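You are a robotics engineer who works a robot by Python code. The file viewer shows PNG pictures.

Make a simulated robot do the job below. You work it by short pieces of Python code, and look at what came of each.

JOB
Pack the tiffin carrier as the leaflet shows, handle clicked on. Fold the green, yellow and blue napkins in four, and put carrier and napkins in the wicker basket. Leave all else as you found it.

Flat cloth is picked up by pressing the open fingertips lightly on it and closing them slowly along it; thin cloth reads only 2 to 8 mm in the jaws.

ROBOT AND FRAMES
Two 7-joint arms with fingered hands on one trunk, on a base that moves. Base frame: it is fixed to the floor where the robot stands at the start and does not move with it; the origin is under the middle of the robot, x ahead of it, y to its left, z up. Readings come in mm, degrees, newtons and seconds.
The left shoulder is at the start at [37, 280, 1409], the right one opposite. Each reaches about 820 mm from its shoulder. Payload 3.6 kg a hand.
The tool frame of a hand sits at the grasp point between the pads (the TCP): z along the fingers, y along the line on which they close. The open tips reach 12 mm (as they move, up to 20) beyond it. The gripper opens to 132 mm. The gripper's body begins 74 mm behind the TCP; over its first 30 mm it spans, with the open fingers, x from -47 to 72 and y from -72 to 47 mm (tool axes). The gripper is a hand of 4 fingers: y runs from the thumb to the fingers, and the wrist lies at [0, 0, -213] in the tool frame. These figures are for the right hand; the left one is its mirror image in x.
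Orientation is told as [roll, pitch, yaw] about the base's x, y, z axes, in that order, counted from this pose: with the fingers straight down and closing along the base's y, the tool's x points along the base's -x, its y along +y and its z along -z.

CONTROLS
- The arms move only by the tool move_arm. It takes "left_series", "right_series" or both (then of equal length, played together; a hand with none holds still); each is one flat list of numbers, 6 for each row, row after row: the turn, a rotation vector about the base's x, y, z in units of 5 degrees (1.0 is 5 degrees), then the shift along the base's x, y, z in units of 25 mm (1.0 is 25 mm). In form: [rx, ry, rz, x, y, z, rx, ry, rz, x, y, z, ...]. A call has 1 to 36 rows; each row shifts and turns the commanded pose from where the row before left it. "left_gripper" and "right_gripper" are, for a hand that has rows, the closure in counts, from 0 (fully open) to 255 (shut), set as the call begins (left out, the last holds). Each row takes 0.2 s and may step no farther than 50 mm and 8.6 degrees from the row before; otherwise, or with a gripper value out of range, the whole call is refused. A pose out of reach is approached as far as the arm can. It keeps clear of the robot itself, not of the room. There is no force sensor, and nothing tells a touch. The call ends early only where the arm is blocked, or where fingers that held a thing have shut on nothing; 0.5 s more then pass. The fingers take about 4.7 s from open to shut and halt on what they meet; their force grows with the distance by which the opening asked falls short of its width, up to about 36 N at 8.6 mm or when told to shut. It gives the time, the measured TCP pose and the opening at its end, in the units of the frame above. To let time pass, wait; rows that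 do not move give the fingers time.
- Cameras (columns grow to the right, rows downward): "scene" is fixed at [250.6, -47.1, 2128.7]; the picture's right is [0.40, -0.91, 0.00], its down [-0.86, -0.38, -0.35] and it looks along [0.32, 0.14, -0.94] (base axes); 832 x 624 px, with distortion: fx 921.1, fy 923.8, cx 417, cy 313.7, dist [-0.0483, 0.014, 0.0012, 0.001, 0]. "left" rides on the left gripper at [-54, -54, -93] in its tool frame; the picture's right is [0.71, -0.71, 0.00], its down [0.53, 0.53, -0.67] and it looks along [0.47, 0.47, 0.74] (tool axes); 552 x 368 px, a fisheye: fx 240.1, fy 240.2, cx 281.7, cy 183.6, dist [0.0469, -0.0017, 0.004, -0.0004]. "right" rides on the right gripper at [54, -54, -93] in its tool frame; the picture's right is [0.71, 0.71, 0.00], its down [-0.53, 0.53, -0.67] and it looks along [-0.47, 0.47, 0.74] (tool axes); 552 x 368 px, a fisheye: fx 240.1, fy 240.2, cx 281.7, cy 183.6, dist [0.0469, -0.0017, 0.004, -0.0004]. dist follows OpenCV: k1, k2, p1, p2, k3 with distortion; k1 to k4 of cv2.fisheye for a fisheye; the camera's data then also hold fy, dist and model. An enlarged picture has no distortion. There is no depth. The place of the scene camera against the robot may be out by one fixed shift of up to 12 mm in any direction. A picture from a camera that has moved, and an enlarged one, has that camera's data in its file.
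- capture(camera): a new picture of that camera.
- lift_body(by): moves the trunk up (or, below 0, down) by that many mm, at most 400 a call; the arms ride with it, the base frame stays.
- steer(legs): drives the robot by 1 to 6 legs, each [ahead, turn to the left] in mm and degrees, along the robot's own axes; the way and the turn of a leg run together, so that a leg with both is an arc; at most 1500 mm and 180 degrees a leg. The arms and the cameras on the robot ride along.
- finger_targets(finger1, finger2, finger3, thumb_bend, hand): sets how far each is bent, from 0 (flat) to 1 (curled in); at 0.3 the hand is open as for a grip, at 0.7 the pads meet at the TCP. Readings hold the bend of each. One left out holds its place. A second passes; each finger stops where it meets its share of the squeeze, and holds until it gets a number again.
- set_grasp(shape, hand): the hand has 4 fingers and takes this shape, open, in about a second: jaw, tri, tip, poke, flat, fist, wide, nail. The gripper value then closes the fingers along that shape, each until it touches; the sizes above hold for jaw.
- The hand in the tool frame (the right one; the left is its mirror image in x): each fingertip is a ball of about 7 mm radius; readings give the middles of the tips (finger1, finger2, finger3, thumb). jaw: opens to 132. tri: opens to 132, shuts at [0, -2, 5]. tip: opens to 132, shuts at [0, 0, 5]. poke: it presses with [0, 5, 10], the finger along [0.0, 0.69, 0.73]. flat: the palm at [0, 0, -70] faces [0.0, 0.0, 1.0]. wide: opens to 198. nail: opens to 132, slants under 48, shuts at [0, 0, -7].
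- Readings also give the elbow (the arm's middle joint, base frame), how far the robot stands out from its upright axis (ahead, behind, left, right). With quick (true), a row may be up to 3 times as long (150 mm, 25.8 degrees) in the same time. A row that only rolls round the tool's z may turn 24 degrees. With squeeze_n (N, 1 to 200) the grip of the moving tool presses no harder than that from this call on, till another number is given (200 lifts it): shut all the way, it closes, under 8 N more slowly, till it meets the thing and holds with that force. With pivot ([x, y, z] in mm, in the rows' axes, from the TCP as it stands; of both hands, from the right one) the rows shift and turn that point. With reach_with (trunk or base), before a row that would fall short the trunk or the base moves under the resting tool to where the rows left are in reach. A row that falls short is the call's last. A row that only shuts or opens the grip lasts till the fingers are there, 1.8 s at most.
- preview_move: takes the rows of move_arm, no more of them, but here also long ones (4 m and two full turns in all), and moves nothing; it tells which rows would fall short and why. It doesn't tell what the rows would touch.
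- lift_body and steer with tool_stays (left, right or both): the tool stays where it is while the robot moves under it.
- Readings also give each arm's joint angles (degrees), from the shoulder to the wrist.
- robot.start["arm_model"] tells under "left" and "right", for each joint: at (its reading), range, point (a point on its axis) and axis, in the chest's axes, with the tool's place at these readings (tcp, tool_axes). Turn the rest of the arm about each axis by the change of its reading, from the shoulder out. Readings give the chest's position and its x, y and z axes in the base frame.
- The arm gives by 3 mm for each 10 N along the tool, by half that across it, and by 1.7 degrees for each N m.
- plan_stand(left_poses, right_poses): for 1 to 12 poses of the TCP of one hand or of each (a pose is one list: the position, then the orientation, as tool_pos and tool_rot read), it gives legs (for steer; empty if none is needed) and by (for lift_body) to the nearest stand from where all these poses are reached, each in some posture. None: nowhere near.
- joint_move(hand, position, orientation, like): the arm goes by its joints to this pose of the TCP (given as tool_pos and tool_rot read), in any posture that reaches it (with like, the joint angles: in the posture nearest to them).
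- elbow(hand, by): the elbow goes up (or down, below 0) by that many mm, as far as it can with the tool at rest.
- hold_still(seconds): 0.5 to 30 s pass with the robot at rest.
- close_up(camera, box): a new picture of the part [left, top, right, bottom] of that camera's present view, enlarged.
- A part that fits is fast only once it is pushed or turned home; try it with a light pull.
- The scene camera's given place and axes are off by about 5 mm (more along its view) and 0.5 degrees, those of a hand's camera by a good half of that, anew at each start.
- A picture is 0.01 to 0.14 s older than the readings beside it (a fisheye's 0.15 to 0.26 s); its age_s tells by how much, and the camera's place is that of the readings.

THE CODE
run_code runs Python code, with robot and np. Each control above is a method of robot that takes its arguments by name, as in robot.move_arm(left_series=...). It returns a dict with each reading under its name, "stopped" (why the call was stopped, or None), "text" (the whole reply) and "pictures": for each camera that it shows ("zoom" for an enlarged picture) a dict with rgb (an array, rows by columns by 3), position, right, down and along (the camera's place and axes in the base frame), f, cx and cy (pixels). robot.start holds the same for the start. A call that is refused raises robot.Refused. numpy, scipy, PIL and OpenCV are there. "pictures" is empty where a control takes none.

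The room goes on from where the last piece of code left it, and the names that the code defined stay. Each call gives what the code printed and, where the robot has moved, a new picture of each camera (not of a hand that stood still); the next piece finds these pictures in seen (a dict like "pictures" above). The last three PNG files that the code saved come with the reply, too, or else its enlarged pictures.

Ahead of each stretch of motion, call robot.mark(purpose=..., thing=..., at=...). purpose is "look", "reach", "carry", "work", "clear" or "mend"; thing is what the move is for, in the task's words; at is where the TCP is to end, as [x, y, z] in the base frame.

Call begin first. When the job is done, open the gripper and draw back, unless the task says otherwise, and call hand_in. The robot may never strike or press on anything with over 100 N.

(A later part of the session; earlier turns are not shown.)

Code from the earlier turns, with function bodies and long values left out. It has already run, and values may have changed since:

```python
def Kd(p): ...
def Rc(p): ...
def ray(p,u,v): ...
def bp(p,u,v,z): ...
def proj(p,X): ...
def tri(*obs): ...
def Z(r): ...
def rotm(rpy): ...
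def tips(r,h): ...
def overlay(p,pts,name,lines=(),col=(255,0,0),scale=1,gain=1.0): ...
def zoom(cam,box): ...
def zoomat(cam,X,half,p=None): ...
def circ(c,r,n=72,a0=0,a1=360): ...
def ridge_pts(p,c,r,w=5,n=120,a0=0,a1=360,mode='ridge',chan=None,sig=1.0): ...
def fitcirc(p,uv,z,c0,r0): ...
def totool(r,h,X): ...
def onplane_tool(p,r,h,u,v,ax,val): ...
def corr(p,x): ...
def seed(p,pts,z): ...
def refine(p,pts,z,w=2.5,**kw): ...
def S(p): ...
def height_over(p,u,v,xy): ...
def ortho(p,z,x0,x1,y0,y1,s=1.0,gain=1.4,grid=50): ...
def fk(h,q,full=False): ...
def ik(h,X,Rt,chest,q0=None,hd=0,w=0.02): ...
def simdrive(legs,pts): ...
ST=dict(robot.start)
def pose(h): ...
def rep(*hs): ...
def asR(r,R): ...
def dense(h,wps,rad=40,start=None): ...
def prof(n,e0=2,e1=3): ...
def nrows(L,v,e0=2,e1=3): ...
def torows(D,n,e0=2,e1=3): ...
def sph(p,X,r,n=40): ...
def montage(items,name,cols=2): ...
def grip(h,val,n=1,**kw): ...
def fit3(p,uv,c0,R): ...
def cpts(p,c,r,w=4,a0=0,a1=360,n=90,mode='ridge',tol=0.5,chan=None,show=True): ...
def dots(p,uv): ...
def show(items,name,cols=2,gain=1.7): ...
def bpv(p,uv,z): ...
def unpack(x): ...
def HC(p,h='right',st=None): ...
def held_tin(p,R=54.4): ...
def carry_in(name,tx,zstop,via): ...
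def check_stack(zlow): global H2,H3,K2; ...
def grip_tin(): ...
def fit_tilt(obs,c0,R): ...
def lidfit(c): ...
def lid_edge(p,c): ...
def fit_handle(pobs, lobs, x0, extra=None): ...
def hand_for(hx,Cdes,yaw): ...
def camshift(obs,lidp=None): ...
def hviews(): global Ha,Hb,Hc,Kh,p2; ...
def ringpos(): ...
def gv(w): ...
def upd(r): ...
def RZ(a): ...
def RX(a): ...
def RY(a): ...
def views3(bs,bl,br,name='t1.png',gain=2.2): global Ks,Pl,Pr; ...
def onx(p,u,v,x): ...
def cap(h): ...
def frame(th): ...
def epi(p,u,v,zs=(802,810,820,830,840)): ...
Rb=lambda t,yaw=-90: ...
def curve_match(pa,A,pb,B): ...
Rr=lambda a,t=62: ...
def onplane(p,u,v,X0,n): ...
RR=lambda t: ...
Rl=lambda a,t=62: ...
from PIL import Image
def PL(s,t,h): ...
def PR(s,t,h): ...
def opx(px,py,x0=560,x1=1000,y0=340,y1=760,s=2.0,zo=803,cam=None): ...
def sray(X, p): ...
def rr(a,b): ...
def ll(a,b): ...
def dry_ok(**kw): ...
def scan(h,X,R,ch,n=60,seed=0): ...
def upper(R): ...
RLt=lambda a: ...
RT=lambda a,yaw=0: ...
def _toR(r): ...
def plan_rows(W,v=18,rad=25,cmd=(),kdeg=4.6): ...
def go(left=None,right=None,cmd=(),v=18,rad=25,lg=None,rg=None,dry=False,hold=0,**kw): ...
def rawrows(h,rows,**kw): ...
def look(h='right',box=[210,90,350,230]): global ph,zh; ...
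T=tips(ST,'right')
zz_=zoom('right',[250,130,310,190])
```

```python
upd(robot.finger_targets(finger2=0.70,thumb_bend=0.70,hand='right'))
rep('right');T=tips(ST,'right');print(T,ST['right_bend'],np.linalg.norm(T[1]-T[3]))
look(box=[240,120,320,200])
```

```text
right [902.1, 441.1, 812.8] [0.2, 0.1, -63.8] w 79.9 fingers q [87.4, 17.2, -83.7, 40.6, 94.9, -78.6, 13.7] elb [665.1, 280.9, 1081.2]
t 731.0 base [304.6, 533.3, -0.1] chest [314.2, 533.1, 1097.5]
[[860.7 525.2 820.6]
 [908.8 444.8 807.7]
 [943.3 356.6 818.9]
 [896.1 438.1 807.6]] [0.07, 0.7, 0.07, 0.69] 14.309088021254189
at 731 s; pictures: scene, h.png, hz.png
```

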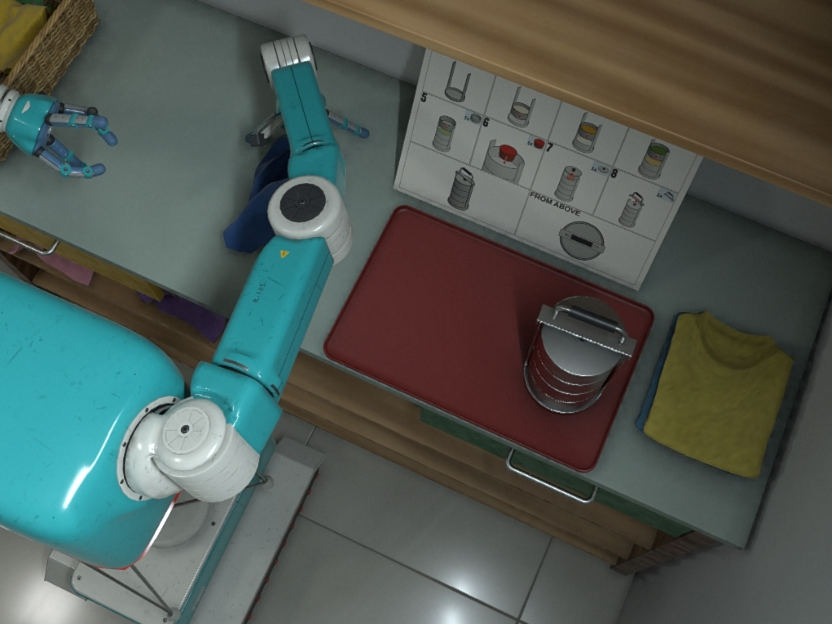

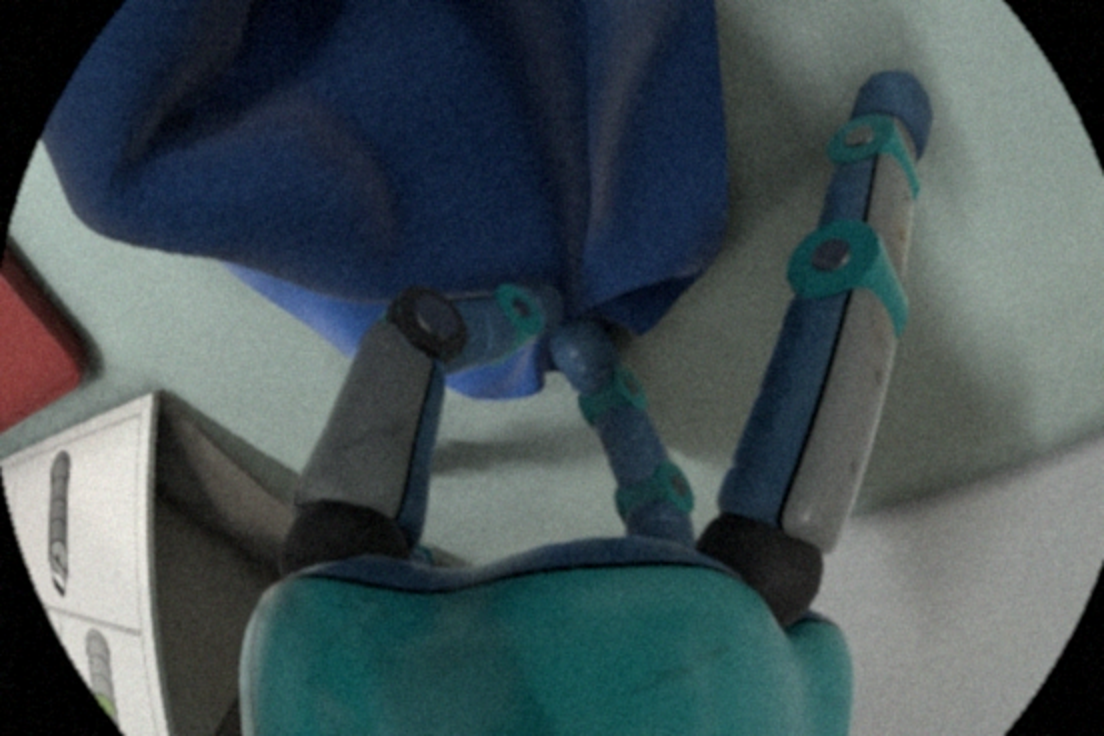

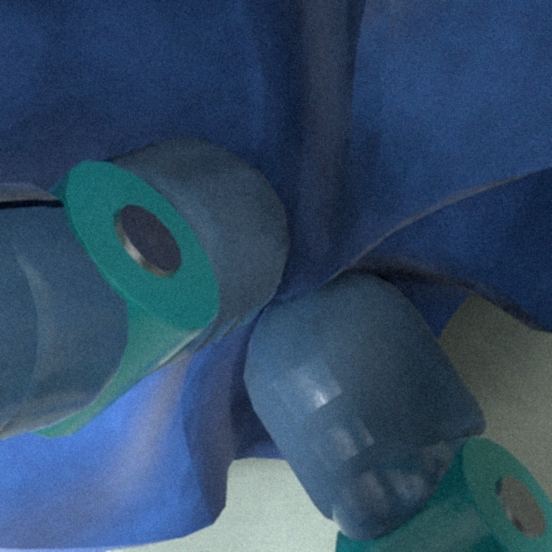

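```python
upd(robot.finger_targets(finger2=0.73,thumb_bend=0.73,hand='right'))
T=tips(ST,'right');print(T,ST['right_bend'],np.linalg.norm(T[1]-T[3]))
robot.mark(purpose='carry',thing='blue napkin',at=[890,438,850])
go(right=[([901,440.5,826],[0,0,-64]),([890,437,850],[0,0,-64])],v=7,rad=8,cmd=('right',))
rep('right');T=tips(ST,'right');print(T,ST['right_bend'],np.linalg.norm(T[1]-T[3]))
look(box=[230,110,330,210])
```

```text
[[860.3 525.  820.1]
 [907.6 444.1 808.1]
 [942.9 356.4 818.4]
 [896.  437.7 806.9]] [0.07, 0.7, 0.07, 0.7] 13.272904731067703
right [889.8, 437.4, 849.7] [0.1, 0.1, -63.8] w 80.9 fingers q [91.1, 23.4, -85.2, 51.7, 97.8, -80.1, 19.2] elb [667.9, 253.9, 1109.1]
t 734.0 base [304.6, 533.3, -0.1] chest [314.9, 533.1, 1096.2]
[[847.7 523.4 858.1]
 [895.7 440.6 845.5]
 [932.  351.9 857.9]
 [884.1 434.2 844.3]] [0.06, 0.7, 0.06, 0.7] 13.272904731067703
at 734 s; pictures: scene, right, h.png, hz.png
```

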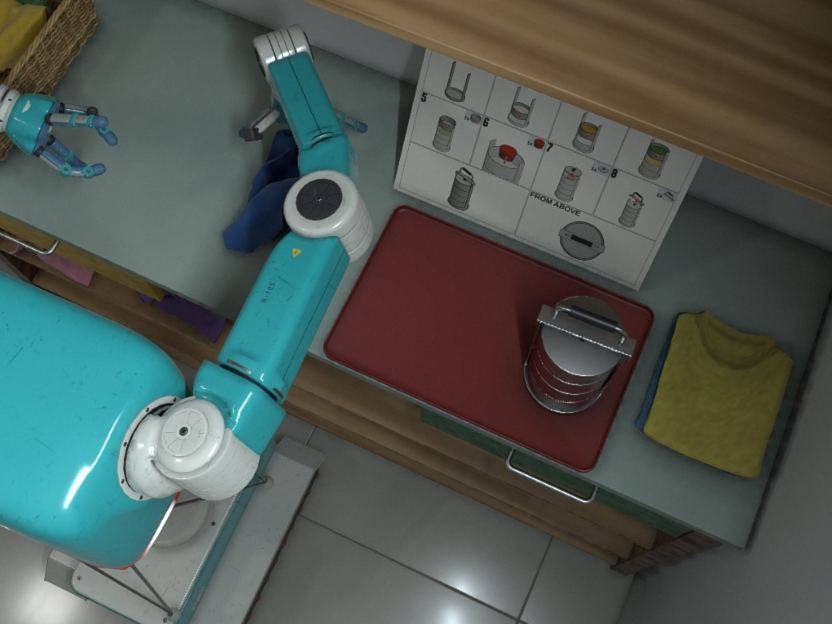

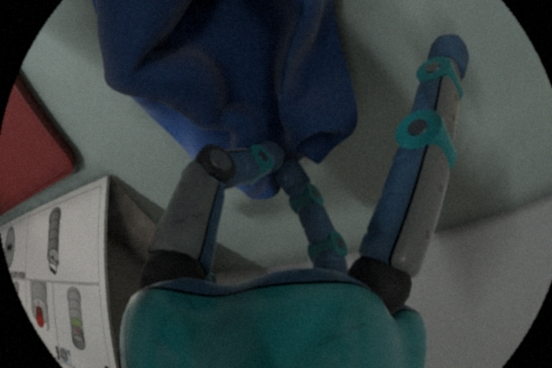

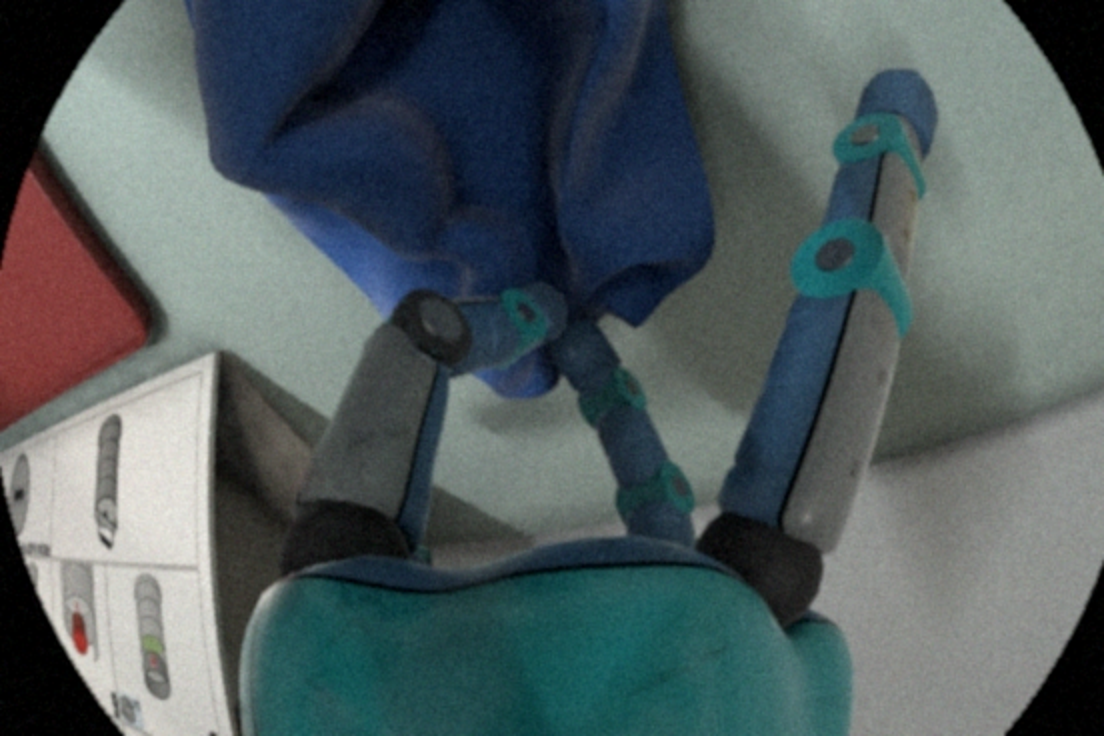

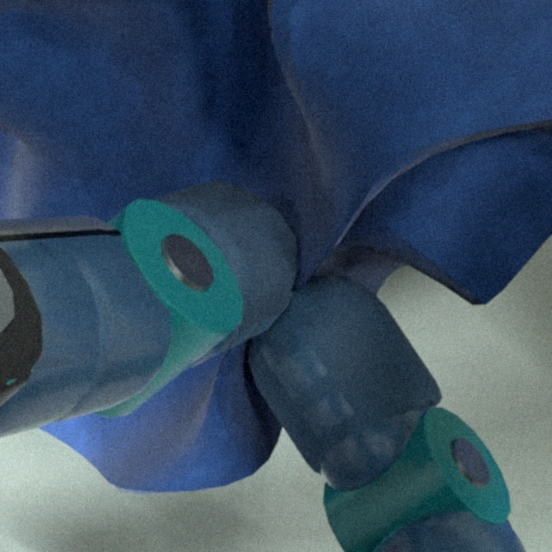

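```python
robot.mark(purpose='carry',thing='blue napkin',at=[690,425,1185])
W=dict(right=[([820,433,950],[0,0,-52]),([735,428,1070],[0,0,-22]),([695,425,1130],[0,0,0]),([690,425,1185],[0,0,18])],v=15,rad=40)
if dry_ok(**W): go(**W)
rep('right');T=tips(ST,'right');print(ST['right_bend'],np.linalg.norm(T[1]-T[3]))
look(box=[230,110,330,210])
pl=cap('left');Image.fromarray(np.clip(pl['rgb']*1.3,0,255).astype('uint8')).resize((1104,736)).save('l.png')
```

```text
every row is in reach
right fingertips at the last pose, as now bent (base frame): [[599.0, 396.0, 1193.0], [688.0, 432.0, 1181.0], [780.0, 454.0, 1193.0], [692.0, 419.0, 1180.0]] 33

right [689.9, 425.6, 1185.4] [-0.1, 0.1, 17.6] w 81.6 fingers q [122.5, 49.5, -71.3, 90.3, 125.3, -105.4, -33.5] elb [591.1, 168.9, 1308.0]
t 741.0 base [304.6, 533.3, -0.1] chest [314.6, 533.4, 1097.6]
[0.05, 0.7, 0.06, 0.71] 13.272904731067765
at 742 s; pictures: scene, right, h.png, hz.png, l.png
```

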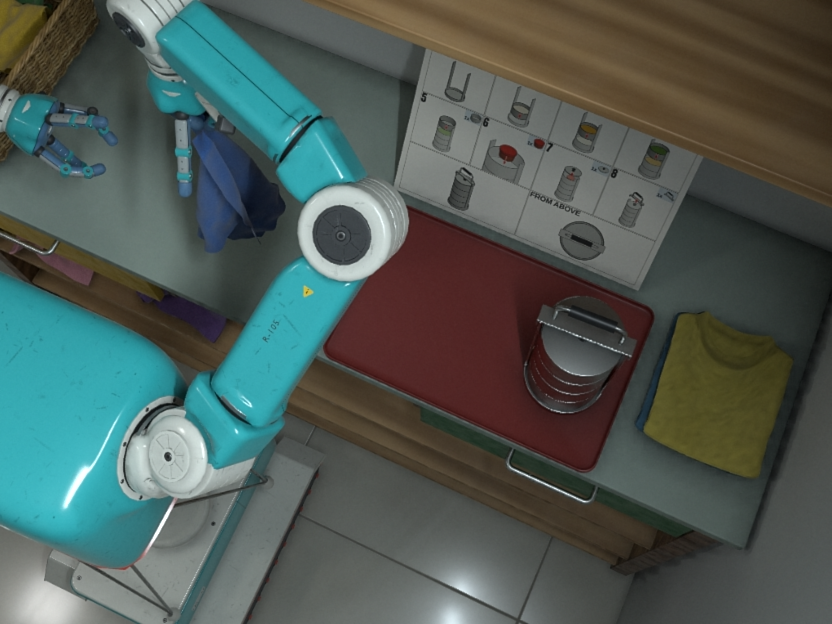

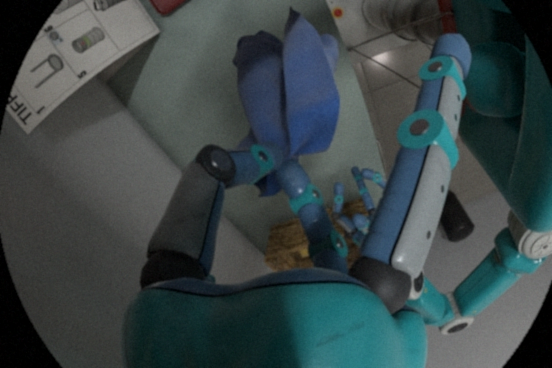

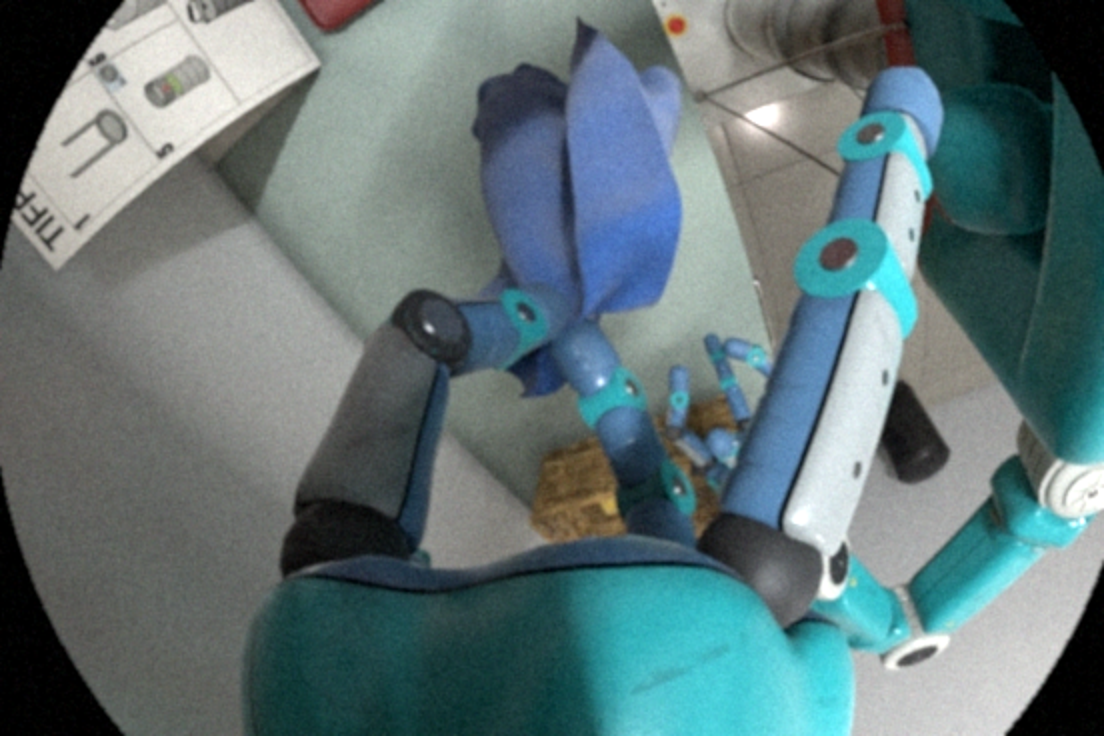

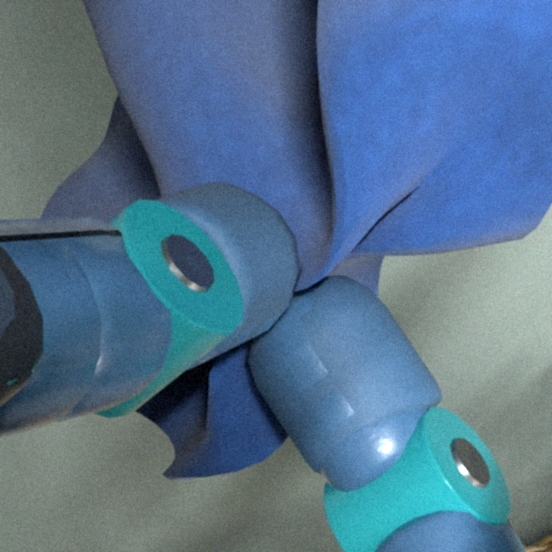

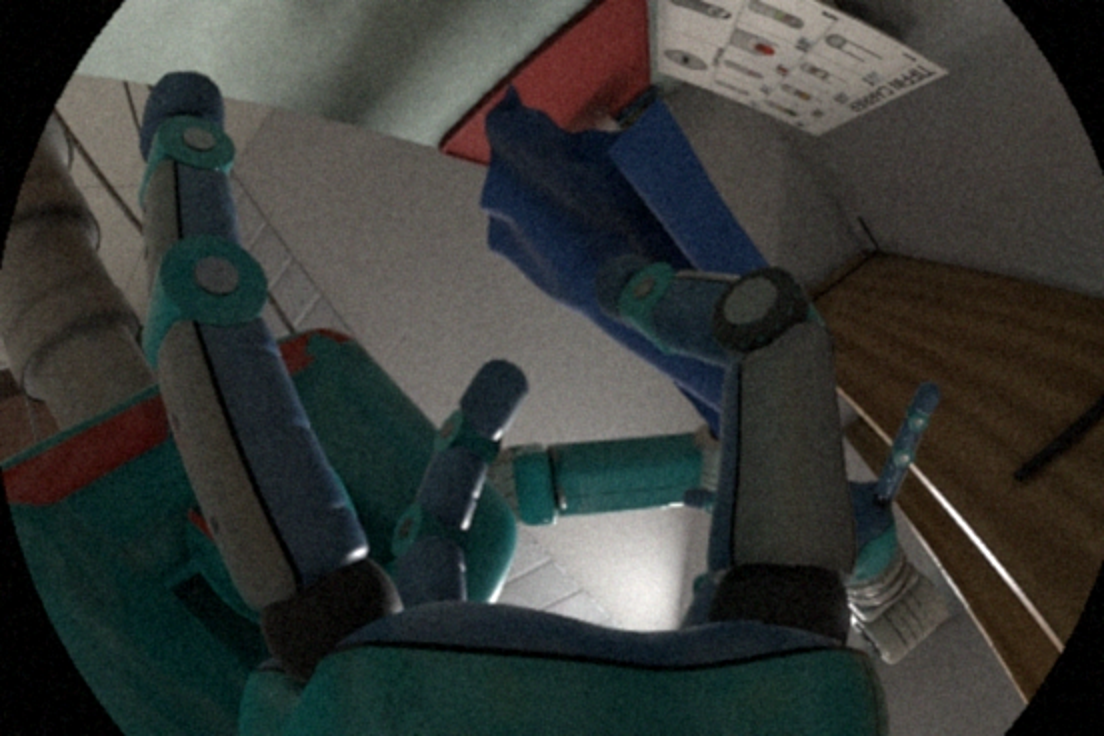

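```python
zs=zoom('scene',[160,100,320,270]);Image.fromarray(np.clip(zs['rgb']*1.7,0,255).astype('uint8')).save('sz.png')
zl=zoom('left',[220,20,400,200]);Image.fromarray(np.clip(zl['rgb']*2.2,0,255).astype('uint8')).resize((828,828)).save('lz.png')
zr=zoom('right',[190,0,400,210]);Image.fromarray(np.clip(zr['rgb']*1.4,0,255).astype('uint8')).resize((828,828)).save('rz.png')
print(zs['rgb'].shape)
```

```text
(627, 832, 3)
at 742 s; pictures: sz.png, lz.png, rz.png
```

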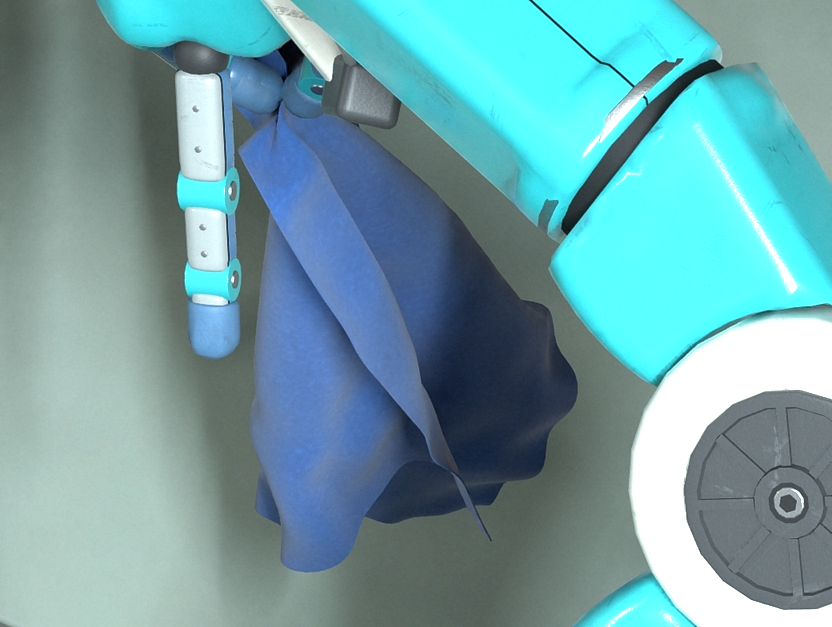

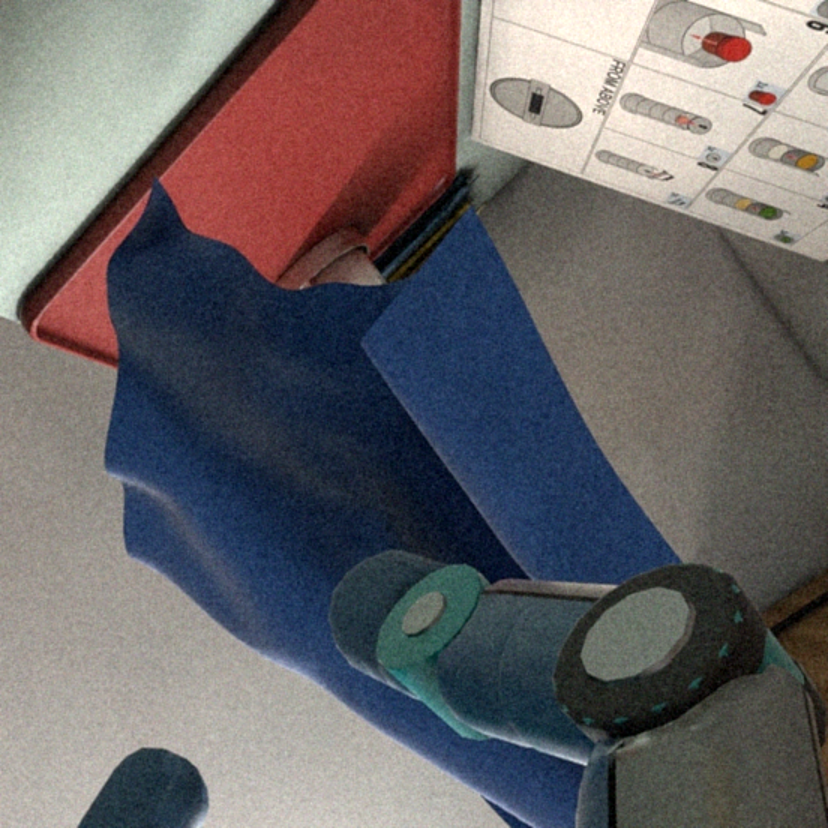

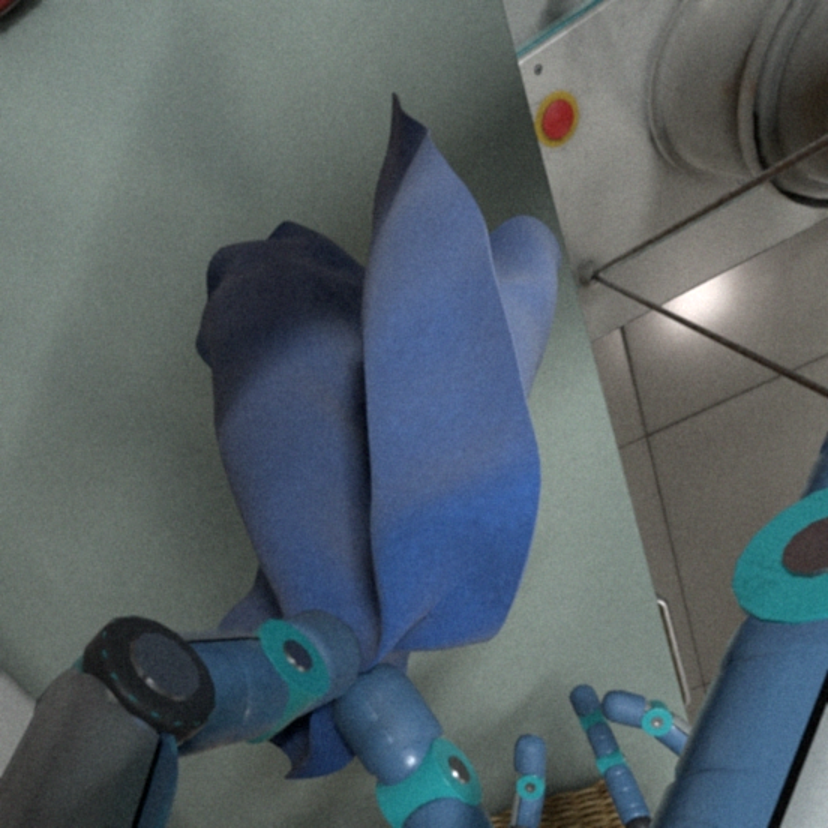

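```python
Xr=pose('right')[0]
A=tri((zs,492,541),(zr,395/1.5,93/1.5));print('A',A)
print('kink',tri((zs,240,150),(zr,495/1.5,638/1.5)))
def ray(p,u_,v_):
    a=bp(p,u_,v_,900.);o=np.array(p['position'],float);d=a-o;return o,d/np.linalg.norm(d)
def on_sphere(p,u_,v_,C,L):
    o,d=ray(p,u_,v_);b=d@(o-C);c=(o-C)@(o-C)-L*L;D=b*b-c
    return [] if D<0 else [(o+d*t).round(1) for t in (-b-np.sqrt(D),-b+np.sqrt(D))]
print(np.linalg.norm(A[0]-Xr) if isinstance(A,tuple) else np.linalg.norm(A-Xr))
for L in (240,250,260): print('B',L,on_sphere(zl,362/1.5,343/1.5,Xr,L))
o,d=ray(zl,362/1.5,343/1.5);print(o,d)
for nm,uv in (('fold',(470,208)),('tip',(157,177)),('k1',(107,468)),('k2',(127,555))):
    o,d=ray(zl,uv[0]/1.5,uv[1]/1.5)
    print(nm,[(o+d*(y-o[1])/d[1]).round(0) for y in (470,440,410,380)])
o,d=ray(zl,362/1.5,343/1.5);print('B',[(o+d*(y-o[1])/d[1]).round(0) for y in (500,470,440,410,380)])
```

```text
A (array([643.5, 364.2, 971.6]), [0.9, 0.9])
kink (array([ 664.1,  428.1, 1178.3]), [0.2, 0.2])
227.24672913683173
Traceback (most recent call last):
  File "code303", line 5, in ray
    a=bp(p,u_,v_,900.);o=np.array(p['position'],float);d=a-o;return o,d/np.linalg.norm(d)
  File "code4", line 25, in bp
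    d=ray(p,u,v); o=np.array(p['position'],float); return o+d*(z-o[2])/d[2]
  File "code303", line 5, in ray
    a=bp(p,u_,v_,900.);o=np.array(p['position'],float);d=a-o;return o,d/np.linalg.norm(d)
  File "code4", line 25, in bp
    d=ray(p,u,v); o=np.array(p['position'],float); return o+d*(z-o[2])/d[2]
RecursionError: maximum recursion depth exceeded
at 742 s; pictures: none, as the robot has not moved
```

```python
import linecache
src=''.join(linecache.getlines('code4'))
exec(src[src.index('def ray('):src.index('def bp(')])
def oray(p,u_,v_): return np.array(p['position'],float),ray(p,u_,v_)
def on_sphere(p,u_,v_,C,L):
    o,d=oray(p,u_,v_);b=d@(o-C);c=(o-C)@(o-C)-L*L;D=b*b-c
    return [] if D<0 else [(o+d*t).round(1) for t in (-b-np.sqrt(D),-b+np.sqrt(D))]
for L in (220,230,240,250,260): print('B',L,on_sphere(zl,362/1.5,343/1.5,Xr,L))
for nm,uv in (('B',(362,343)),('fold',(470,208)),('tip',(157,177)),('k1',(107,468)),('k2',(127,555))):
    o,d=oray(zl,uv[0]/1.5,uv[1]/1.5)
    print(nm,[(o+d*(y-o[1])/d[1]).round(0) for y in (500,470,440,410,380)])
print(proj(zl,A[0])*1.5)
```

```text
B 220 []
B 230 [array([710.1, 524.1, 978.6]), array([710.3, 400. , 957.7])]
B 240 [array([710. , 553.9, 983.5]), array([710.3, 370.3, 952.8])]
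B 250 [array([710. , 576.9, 987.4]), array([710.4, 347.2, 948.9])]
B 260 [array([709.9, 596.8, 990.7]), array([710.4, 327.4, 945.6])]
B [array([710., 500., 975.]), array([710., 470., 969.]), array([710., 440., 964.]), array([710., 410., 959.]), array([710., 380., 954.])]
fold [array([745., 500., 970.]), array([750., 470., 964.]), array([754., 440., 958.]), array([759., 410., 952.]), array([763., 380., 947.])]
tip [array([697., 500., 915.]), array([695., 470., 902.]), array([694., 440., 889.]), array([692., 410., 876.]), array([690., 380., 864.])]
k1 [array([643., 500., 953.]), array([634., 470., 945.]), array([625., 440., 937.]), array([616., 410., 929.]), array([608., 380., 921.])]
k2 [array([632., 500., 972.]), array([621., 470., 967.]), array([611., 440., 962.]), array([601., 410., 956.]), array([591., 380., 951.])]
[[264.4 505.6]]
at 742 s; pictures: none, as the robot has not moved
```

```python
def epi(pa,ua,va,pb,zs_=(1000,980,960,940,920,900,880,860,840),k=1.5):
    return [(z_,bp(pa,ua,va,z_).round(0)[:2].tolist(),(proj(pb,bp(pa,ua,va,z_))[0]*k).round(0).tolist()) for z_ in zs_]
for uv in ((577,395),(545,470),(497,497),(385,522),(310,570),(257,510),(253,420),(545,305)):
    print(uv);print(' R',[(a,b,c) for a,b,c in epi(zs,*uv,zr,(1000,960,920,880,840))]);print(' L',[(a,c) for a,b,c in epi(zs,*uv,zl,(1000,960,920,880,840))])
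for y in (500,470,440,410):
    o,d=oray(zl,362/1.5,343/1.5);X=o+d*(y-o[1])/d[1];print(X,proj(zs,X),proj(zr,X)*1.5)
```

```text
(577, 395)
 R [(1000, [700.0, 352.0], [207.0, 159.0]), (960, [716.0, 366.0], [210.0, 221.0]), (920, [732.0, 380.0], [212.0, 266.0]), (880, [748.0, 394.0], [213.0, 300.0]), (840, [764.0, 408.0], [214.0, 326.0])]
 L [(1000, [422.0, 465.0]), (960, [388.0, 349.0]), (920, [348.0, 216.0]), (880, [302.0, 61.0]), (840, [248.0, -122.0])]
(545, 470)
 R [(1000, [668.0, 349.0], [295.0, 80.0]), (960, [683.0, 363.0], [285.0, 157.0]), (920, [697.0, 377.0], [279.0, 211.0]), (880, [712.0, 391.0], [274.0, 251.0]), (840, [727.0, 405.0], [270.0, 282.0])]
 L [(1000, [360.0, 519.0]), (960, [321.0, 414.0]), (920, [276.0, 293.0]), (880, [224.0, 155.0]), (840, [164.0, -6.0])]
(497, 497)
 R [(1000, [651.0, 360.0], [366.0, 90.0]), (960, [665.0, 374.0], [347.0, 165.0]), (920, [679.0, 389.0], [333.0, 218.0]), (880, [694.0, 403.0], [322.0, 257.0]), (840, [708.0, 418.0], [314.0, 288.0])]
 L [(1000, [325.0, 548.0]), (960, [281.0, 444.0]), (920, [231.0, 326.0]), (880, [174.0, 189.0]), (840, [106.0, 29.0])]
(385, 522)
 R [(1000, [625.0, 393.0], [491.0, 168.0]), (960, [639.0, 408.0], [456.0, 229.0]), (920, [652.0, 424.0], [430.0, 272.0]), (880, [665.0, 440.0], [411.0, 305.0]), (840, [678.0, 455.0], [396.0, 331.0])]
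 L [(1000, [262.0, 599.0]), (960, [208.0, 493.0]), (920, [145.0, 371.0]), (880, [72.0, 227.0]), (840, [-15.0, 56.0])]
(310, 570)
 R [(1000, [597.0, 409.0], [597.0, 173.0]), (960, [609.0, 425.0], [548.0, 233.0]), (920, [622.0, 441.0], [512.0, 276.0]), (880, [634.0, 457.0], [485.0, 309.0]), (840, [646.0, 474.0], [464.0, 334.0])]
 L [(1000, [198.0, 652.0]), (960, [136.0, 551.0]), (920, [63.0, 433.0]), (880, [-22.0, 294.0]), (840, [-124.0, 128.0])]
(257, 510)
 R [(1000, [611.0, 438.0], [580.0, 295.0]), (960, [623.0, 455.0], [537.0, 336.0]), (920, [636.0, 473.0], [505.0, 365.0]), (880, [649.0, 490.0], [480.0, 388.0]), (840, [662.0, 507.0], [461.0, 405.0])]
 L [(1000, [202.0, 644.0]), (960, [133.0, 530.0]), (920, [51.0, 393.0]), (880, [-50.0, 227.0]), (840, [-174.0, 20.0])]
(253, 420)
 R [(1000, [642.0, 457.0], [508.0, 396.0]), (960, [656.0, 475.0], [476.0, 421.0]), (920, [670.0, 493.0], [452.0, 441.0]), (880, [684.0, 511.0], [433.0, 456.0]), (840, [698.0, 529.0], [418.0, 468.0])]
 L [(1000, [259.0, 591.0]), (960, [190.0, 455.0]), (920, [104.0, 289.0]), (880, [-3.0, 78.0]), (840, [-143.0, -197.0])]
(545, 305)
 R [(1000, [729.0, 380.0], [184.0, 304.0]), (960, [746.0, 395.0], [190.0, 343.0]), (920, [763.0, 410.0], [193.0, 372.0]), (880, [780.0, 425.0], [196.0, 393.0]), (840, [797.0, 440.0], [199.0, 411.0])]
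 L [(1000, [484.0, 408.0]), (960, [452.0, 270.0]), (920, [415.0, 108.0]), (880, [371.0, -87.0]), (840, [316.0, -326.0])]
[710.1 500.  974.5] [[254.7 265. ]] [[387.7 540.1]]
[710.1 470.  969.5] [[326. 299.]] [[357.2 477.6]]
[710.2 440.  964.4] [[397.3 333. ]] [[323.8 409.2]]
[710.3 410.  959.4] [[468.5 367. ]] [[287.2 334. ]]
at 742 s; pictures: none, as the robot has not moved
```

```python
for sg in (18,-18):
    R=Rl(10,72)@RZ(sg)
    print(sg,[ (np.array([720,445,975])+R@np.array(t)).round(0) for t in ST['left_fingertips']], 'cam',np.array([720,445,975])+R@np.array([-54,-54,-93]))
```

```text
18 [array([743., 487., 891.]), array([700., 439., 968.]), array([ 694.,  421., 1065.]), array([740., 441., 979.])] cam [769.8 554.5 970.8]
-18 [array([684., 477., 891.]), array([701., 435., 980.]), array([ 752.,  431., 1065.]), array([739., 445., 967.])] cam [735.1 558.8 939. ]
at 742 s; pictures: none, as the robot has not moved
```

```python
B0=(np.array(zl['position'],float),ray(zl,362/1.5,343/1.5));Xr0=pose('right')[0].copy()
RB=Rl(10,72)@RZ(-18)
robot.mark(purpose='reach',thing='blue napkin',at=[705,545,1002])
W=dict(right=[([690,425,1185],[0,0,-7])],left=[([705,545,1002],RB)],v=10,hold=3)
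if dry_ok(**W): go(**W)
rep('left','right')
zs=zoom('scene',[160,100,320,270]);Image.fromarray(np.clip(zs['rgb']*1.7,0,255).astype('uint8')).save('sz.png')
zl=zoom('left',[200,20,400,220]);Image.fromarray(np.clip(zl['rgb']*2.2,0,255).astype('uint8')).resize((828,828)).save('lz.png')
zr=zoom('right',[190,0,400,210]);Image.fromarray(np.clip(zr['rgb']*1.4,0,255).astype('uint8')).resize((828,828)).save('rz.png')
```

```text
every row is in reach
left fingertips at the last pose, as now bent (base frame): [[670.0, 577.0, 918.0], [686.0, 535.0, 1007.0], [738.0, 531.0, 1092.0], [726.0, 546.0, 994.0]]
right fingertips at the last pose, as now bent (base frame): [[595.0, 436.0, 1194.0], [691.0, 432.0, 1181.0], [784.0, 414.0, 1195.0], [689.0, 419.0, 1180.0]] 17

left [705.7, 544.9, 1002.3] [44.0, 64.6, 146.9] w 30.5 tip q [88.3, 63.8, -89.8, 126.0, -64.9, 0.4, 81.7] elb [593.1, 1009.0, 1156.9]
right [690.1, 424.9, 1185.4] [-0.1, -0.1, -6.9] w 81.6 fingers q [125.7, 50.4, -76.1, 90.5, 127.4, -102.9, -10.9] elb [581.9, 169.0, 1319.1]
t 745.9 base [304.6, 533.3, -0.1] chest [314.8, 533.0, 1096.7]
at 746 s; pictures: scene, right, left, sz.png, lz.png, rz.png
```

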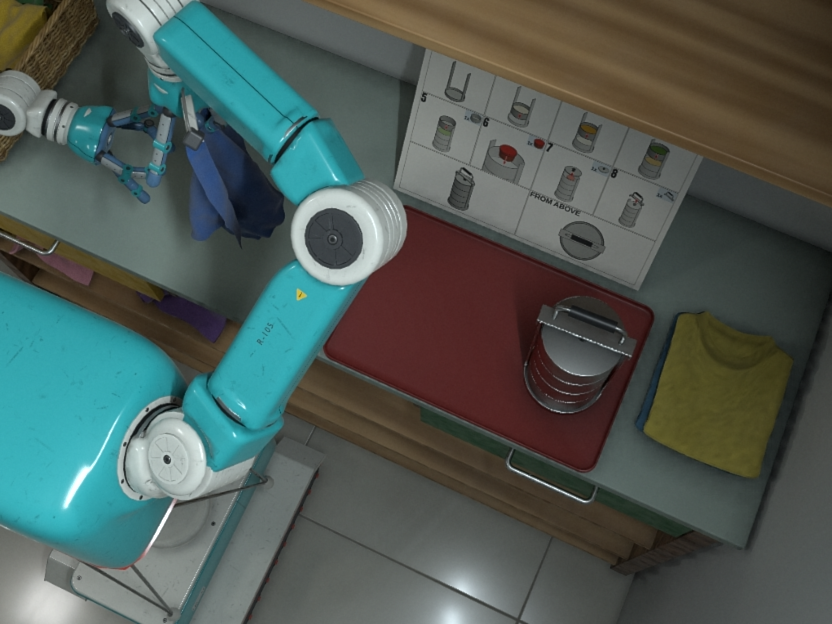

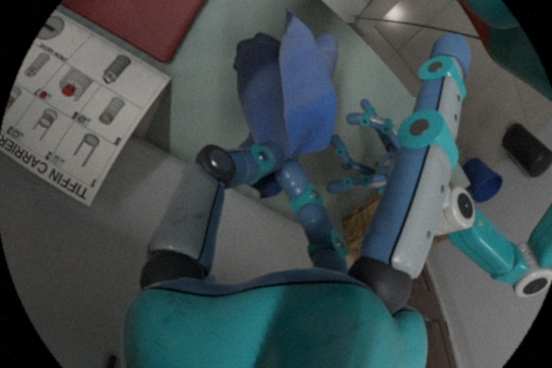

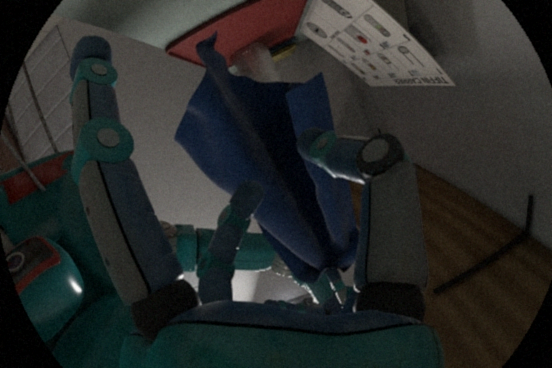

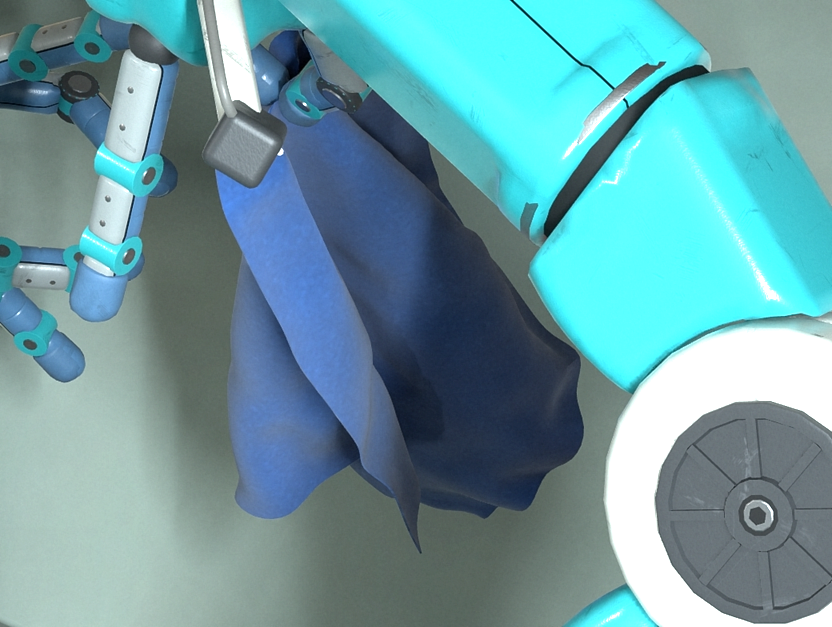

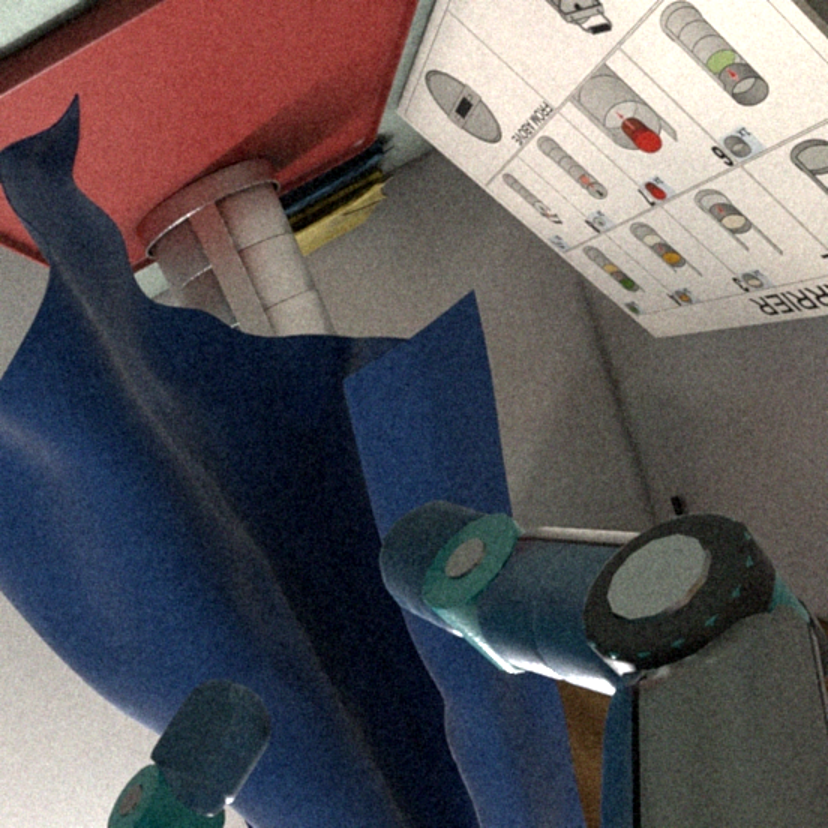

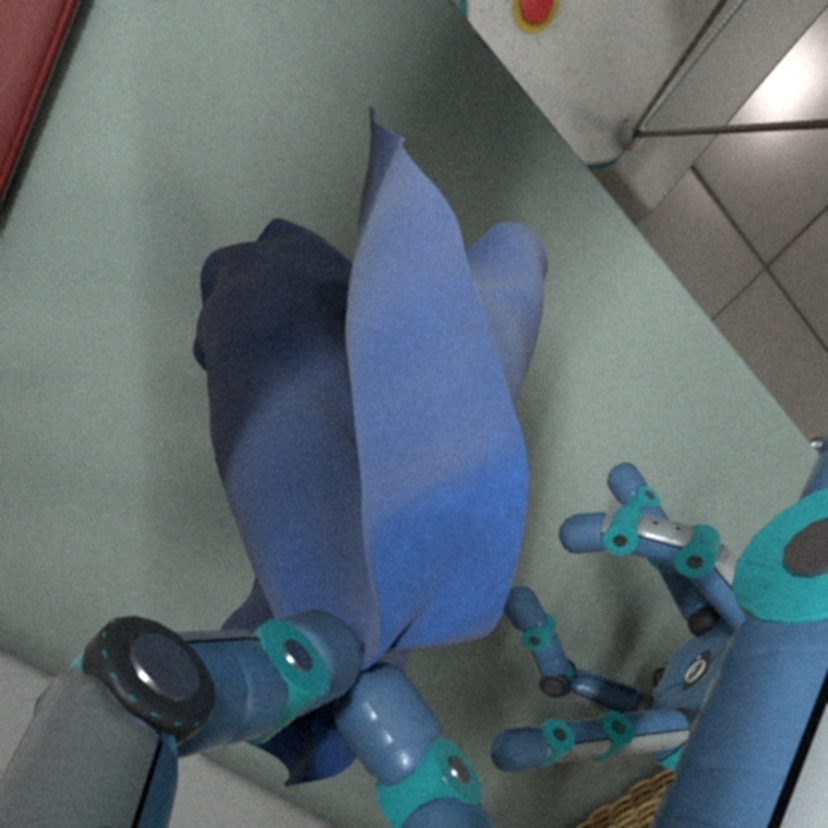

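```python
def rays_x(*R_):
    A_=np.zeros((3,3));b=np.zeros(3)
    for o,d in R_:
        M=np.eye(3)-np.outer(d,d);A_+=M;b+=M@o
    X=np.linalg.solve(A_,b);return X.round(1),[round(float(np.linalg.norm(np.cross(X-o,d))),1) for o,d in R_]
Xr=pose('right')[0]
def rotray(o,d,a): return Xr+RZ(a)@(o-Xr),RZ(a)@d
o0=B0[0]
def old(X): d=np.array(X,float)-o0;return o0,d/np.linalg.norm(d)
for nm,Xo,uv in (('P1',[710.2,440,964.4],(345,380)),('P2',[759,410,952],(475,290)),('G',[692,410,876],(77,95))):
    X,e=rays_x(rotray(*old(Xo),-24.5),oray(zl,uv[0]/1.5,uv[1]/1.5));print(nm,X,e,np.linalg.norm(X-Xr),proj(zs,X),proj(zr,X)*1.5)
print(tri((zs,420,553),(zr,371/1.5,107/1.5)))
z5=zoom('left',[265,50,355,140]);Image.fromarray(np.clip(z5['rgb']*3.,0,255).astype('uint8')).resize((828,828)).save('lz.png')
z6=zoom('left',[270,170,390,290]);Image.fromarray(np.clip(z6['rgb']*3.,0,255).astype('uint8')).resize((828,828)).save('lz2.png')
```

```text
P1 [727.  457.8 969.8] [0.3, 0.3] 221.19534353145878 [[374.3 274.6]] [[359.2 477.9]]
P2 [764.1 445.6 964.9] [0.6, 0.6] 233.5053318449068 [[448.7 215.2]] [[287.6 520.1]]
G [697.4 433.1 887.3] [0.4, 0.4] 298.3020951988103 [[433.  454.4]] [[356.7 329.7]]
(array([629.7, 386. , 970.3]), [0.6, 0.6])
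at 746 s; pictures: lz.png, lz2.png
```

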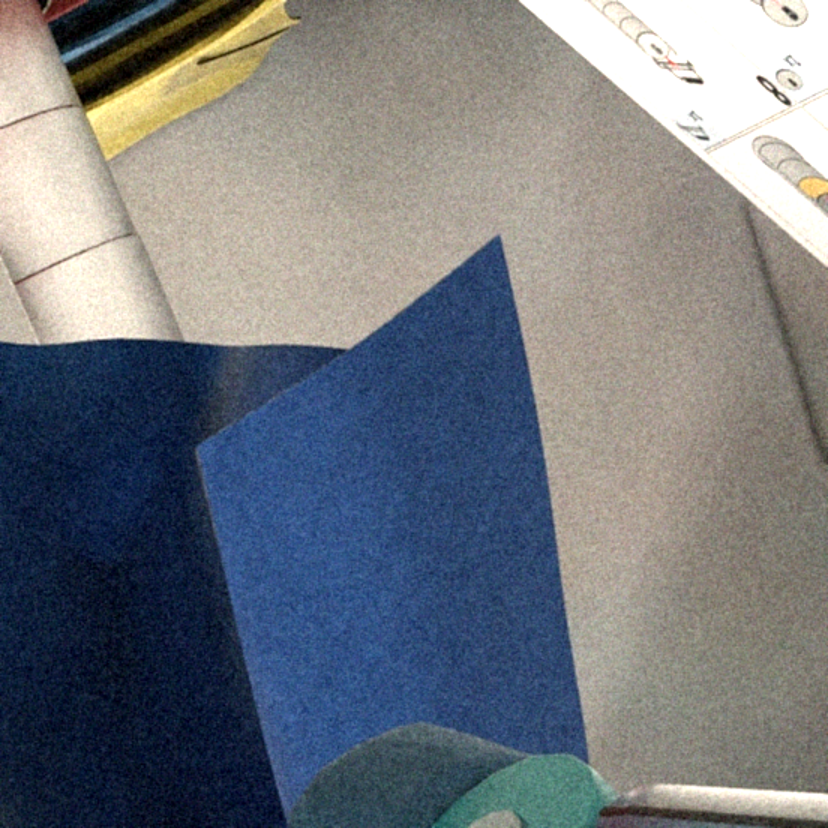

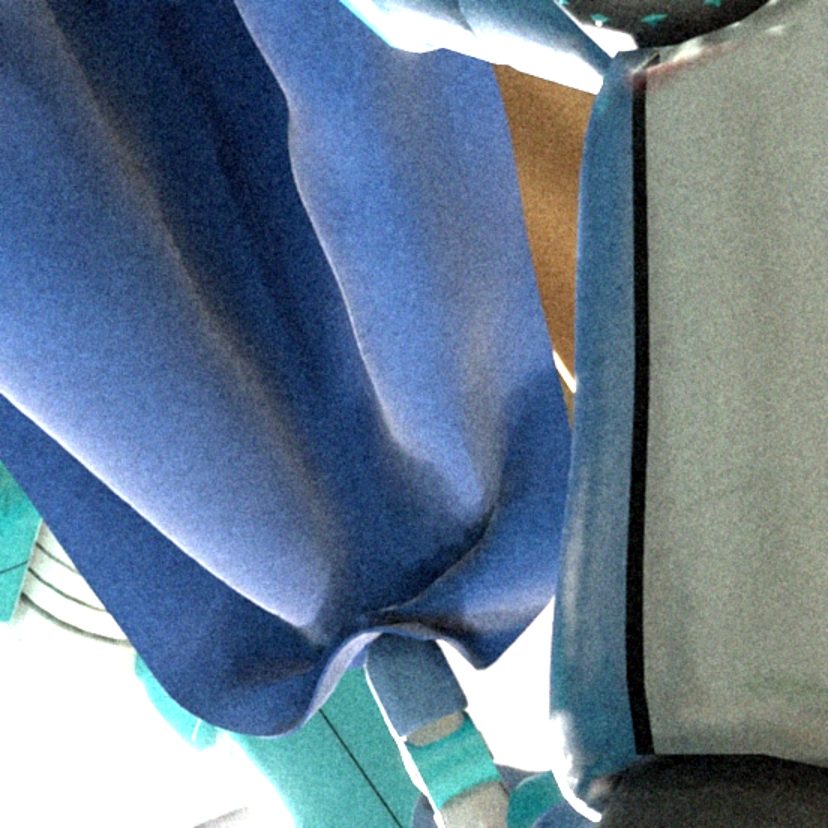

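```python
RB=Rl(6,72)@RZ(18)
robot.mark(purpose='reach',thing='blue napkin',at=[654,548,997])
W=dict(right=[([697,425,1185],[0,0,49]),([705,425,1185],[0,0,105])],left=[([680,556,1000],Rl(8,72)),([654,548,997],RB)],v=10,hold=4)
if dry_ok(**W): go(**W)
rep('left','right')
zs=zoom('scene',[130,100,300,280]);Image.fromarray(np.clip(zs['rgb']*1.7,0,255).astype('uint8')).save('sz.png')
zl=zoom('left',[180,20,380,220]);Image.fromarray(np.clip(zl['rgb']*2.2,0,255).astype('uint8')).resize((828,828)).save('lz.png')
```

```text
every row is in reach
left fingertips at the last pose, as now bent (base frame): [[679.0, 589.0, 913.0], [633.0, 544.0, 989.0], [625.0, 526.0, 1086.0], [674.0, 544.0, 1002.0]]
right fingertips at the last pose, as now bent (base frame): [[729.0, 333.0, 1194.0], [697.0, 423.0, 1181.0], [679.0, 517.0, 1194.0], [710.0, 426.0, 1180.0]] 58

left [652.8, 547.7, 996.6] [-43.8, 64.5, 49.2] w 30.5 tip q [98.6, 64.8, -104.3, 134.2, -75.7, -9.4, 55.3] elb [587.9, 1002.9, 1197.0]
right [705.5, 424.9, 1185.2] [0.3, 0.0, 105.0] w 81.6 fingers q [121.5, 48.1, -71.3, 86.9, 123.6, -106.5, -123.2] elb [597.1, 175.0, 1304.0]
t 758.3 base [304.6, 533.3, -0.1] chest [314.6, 533.1, 1098.0]
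at 758 s; pictures: scene, right, left, sz.png, lz.png
```

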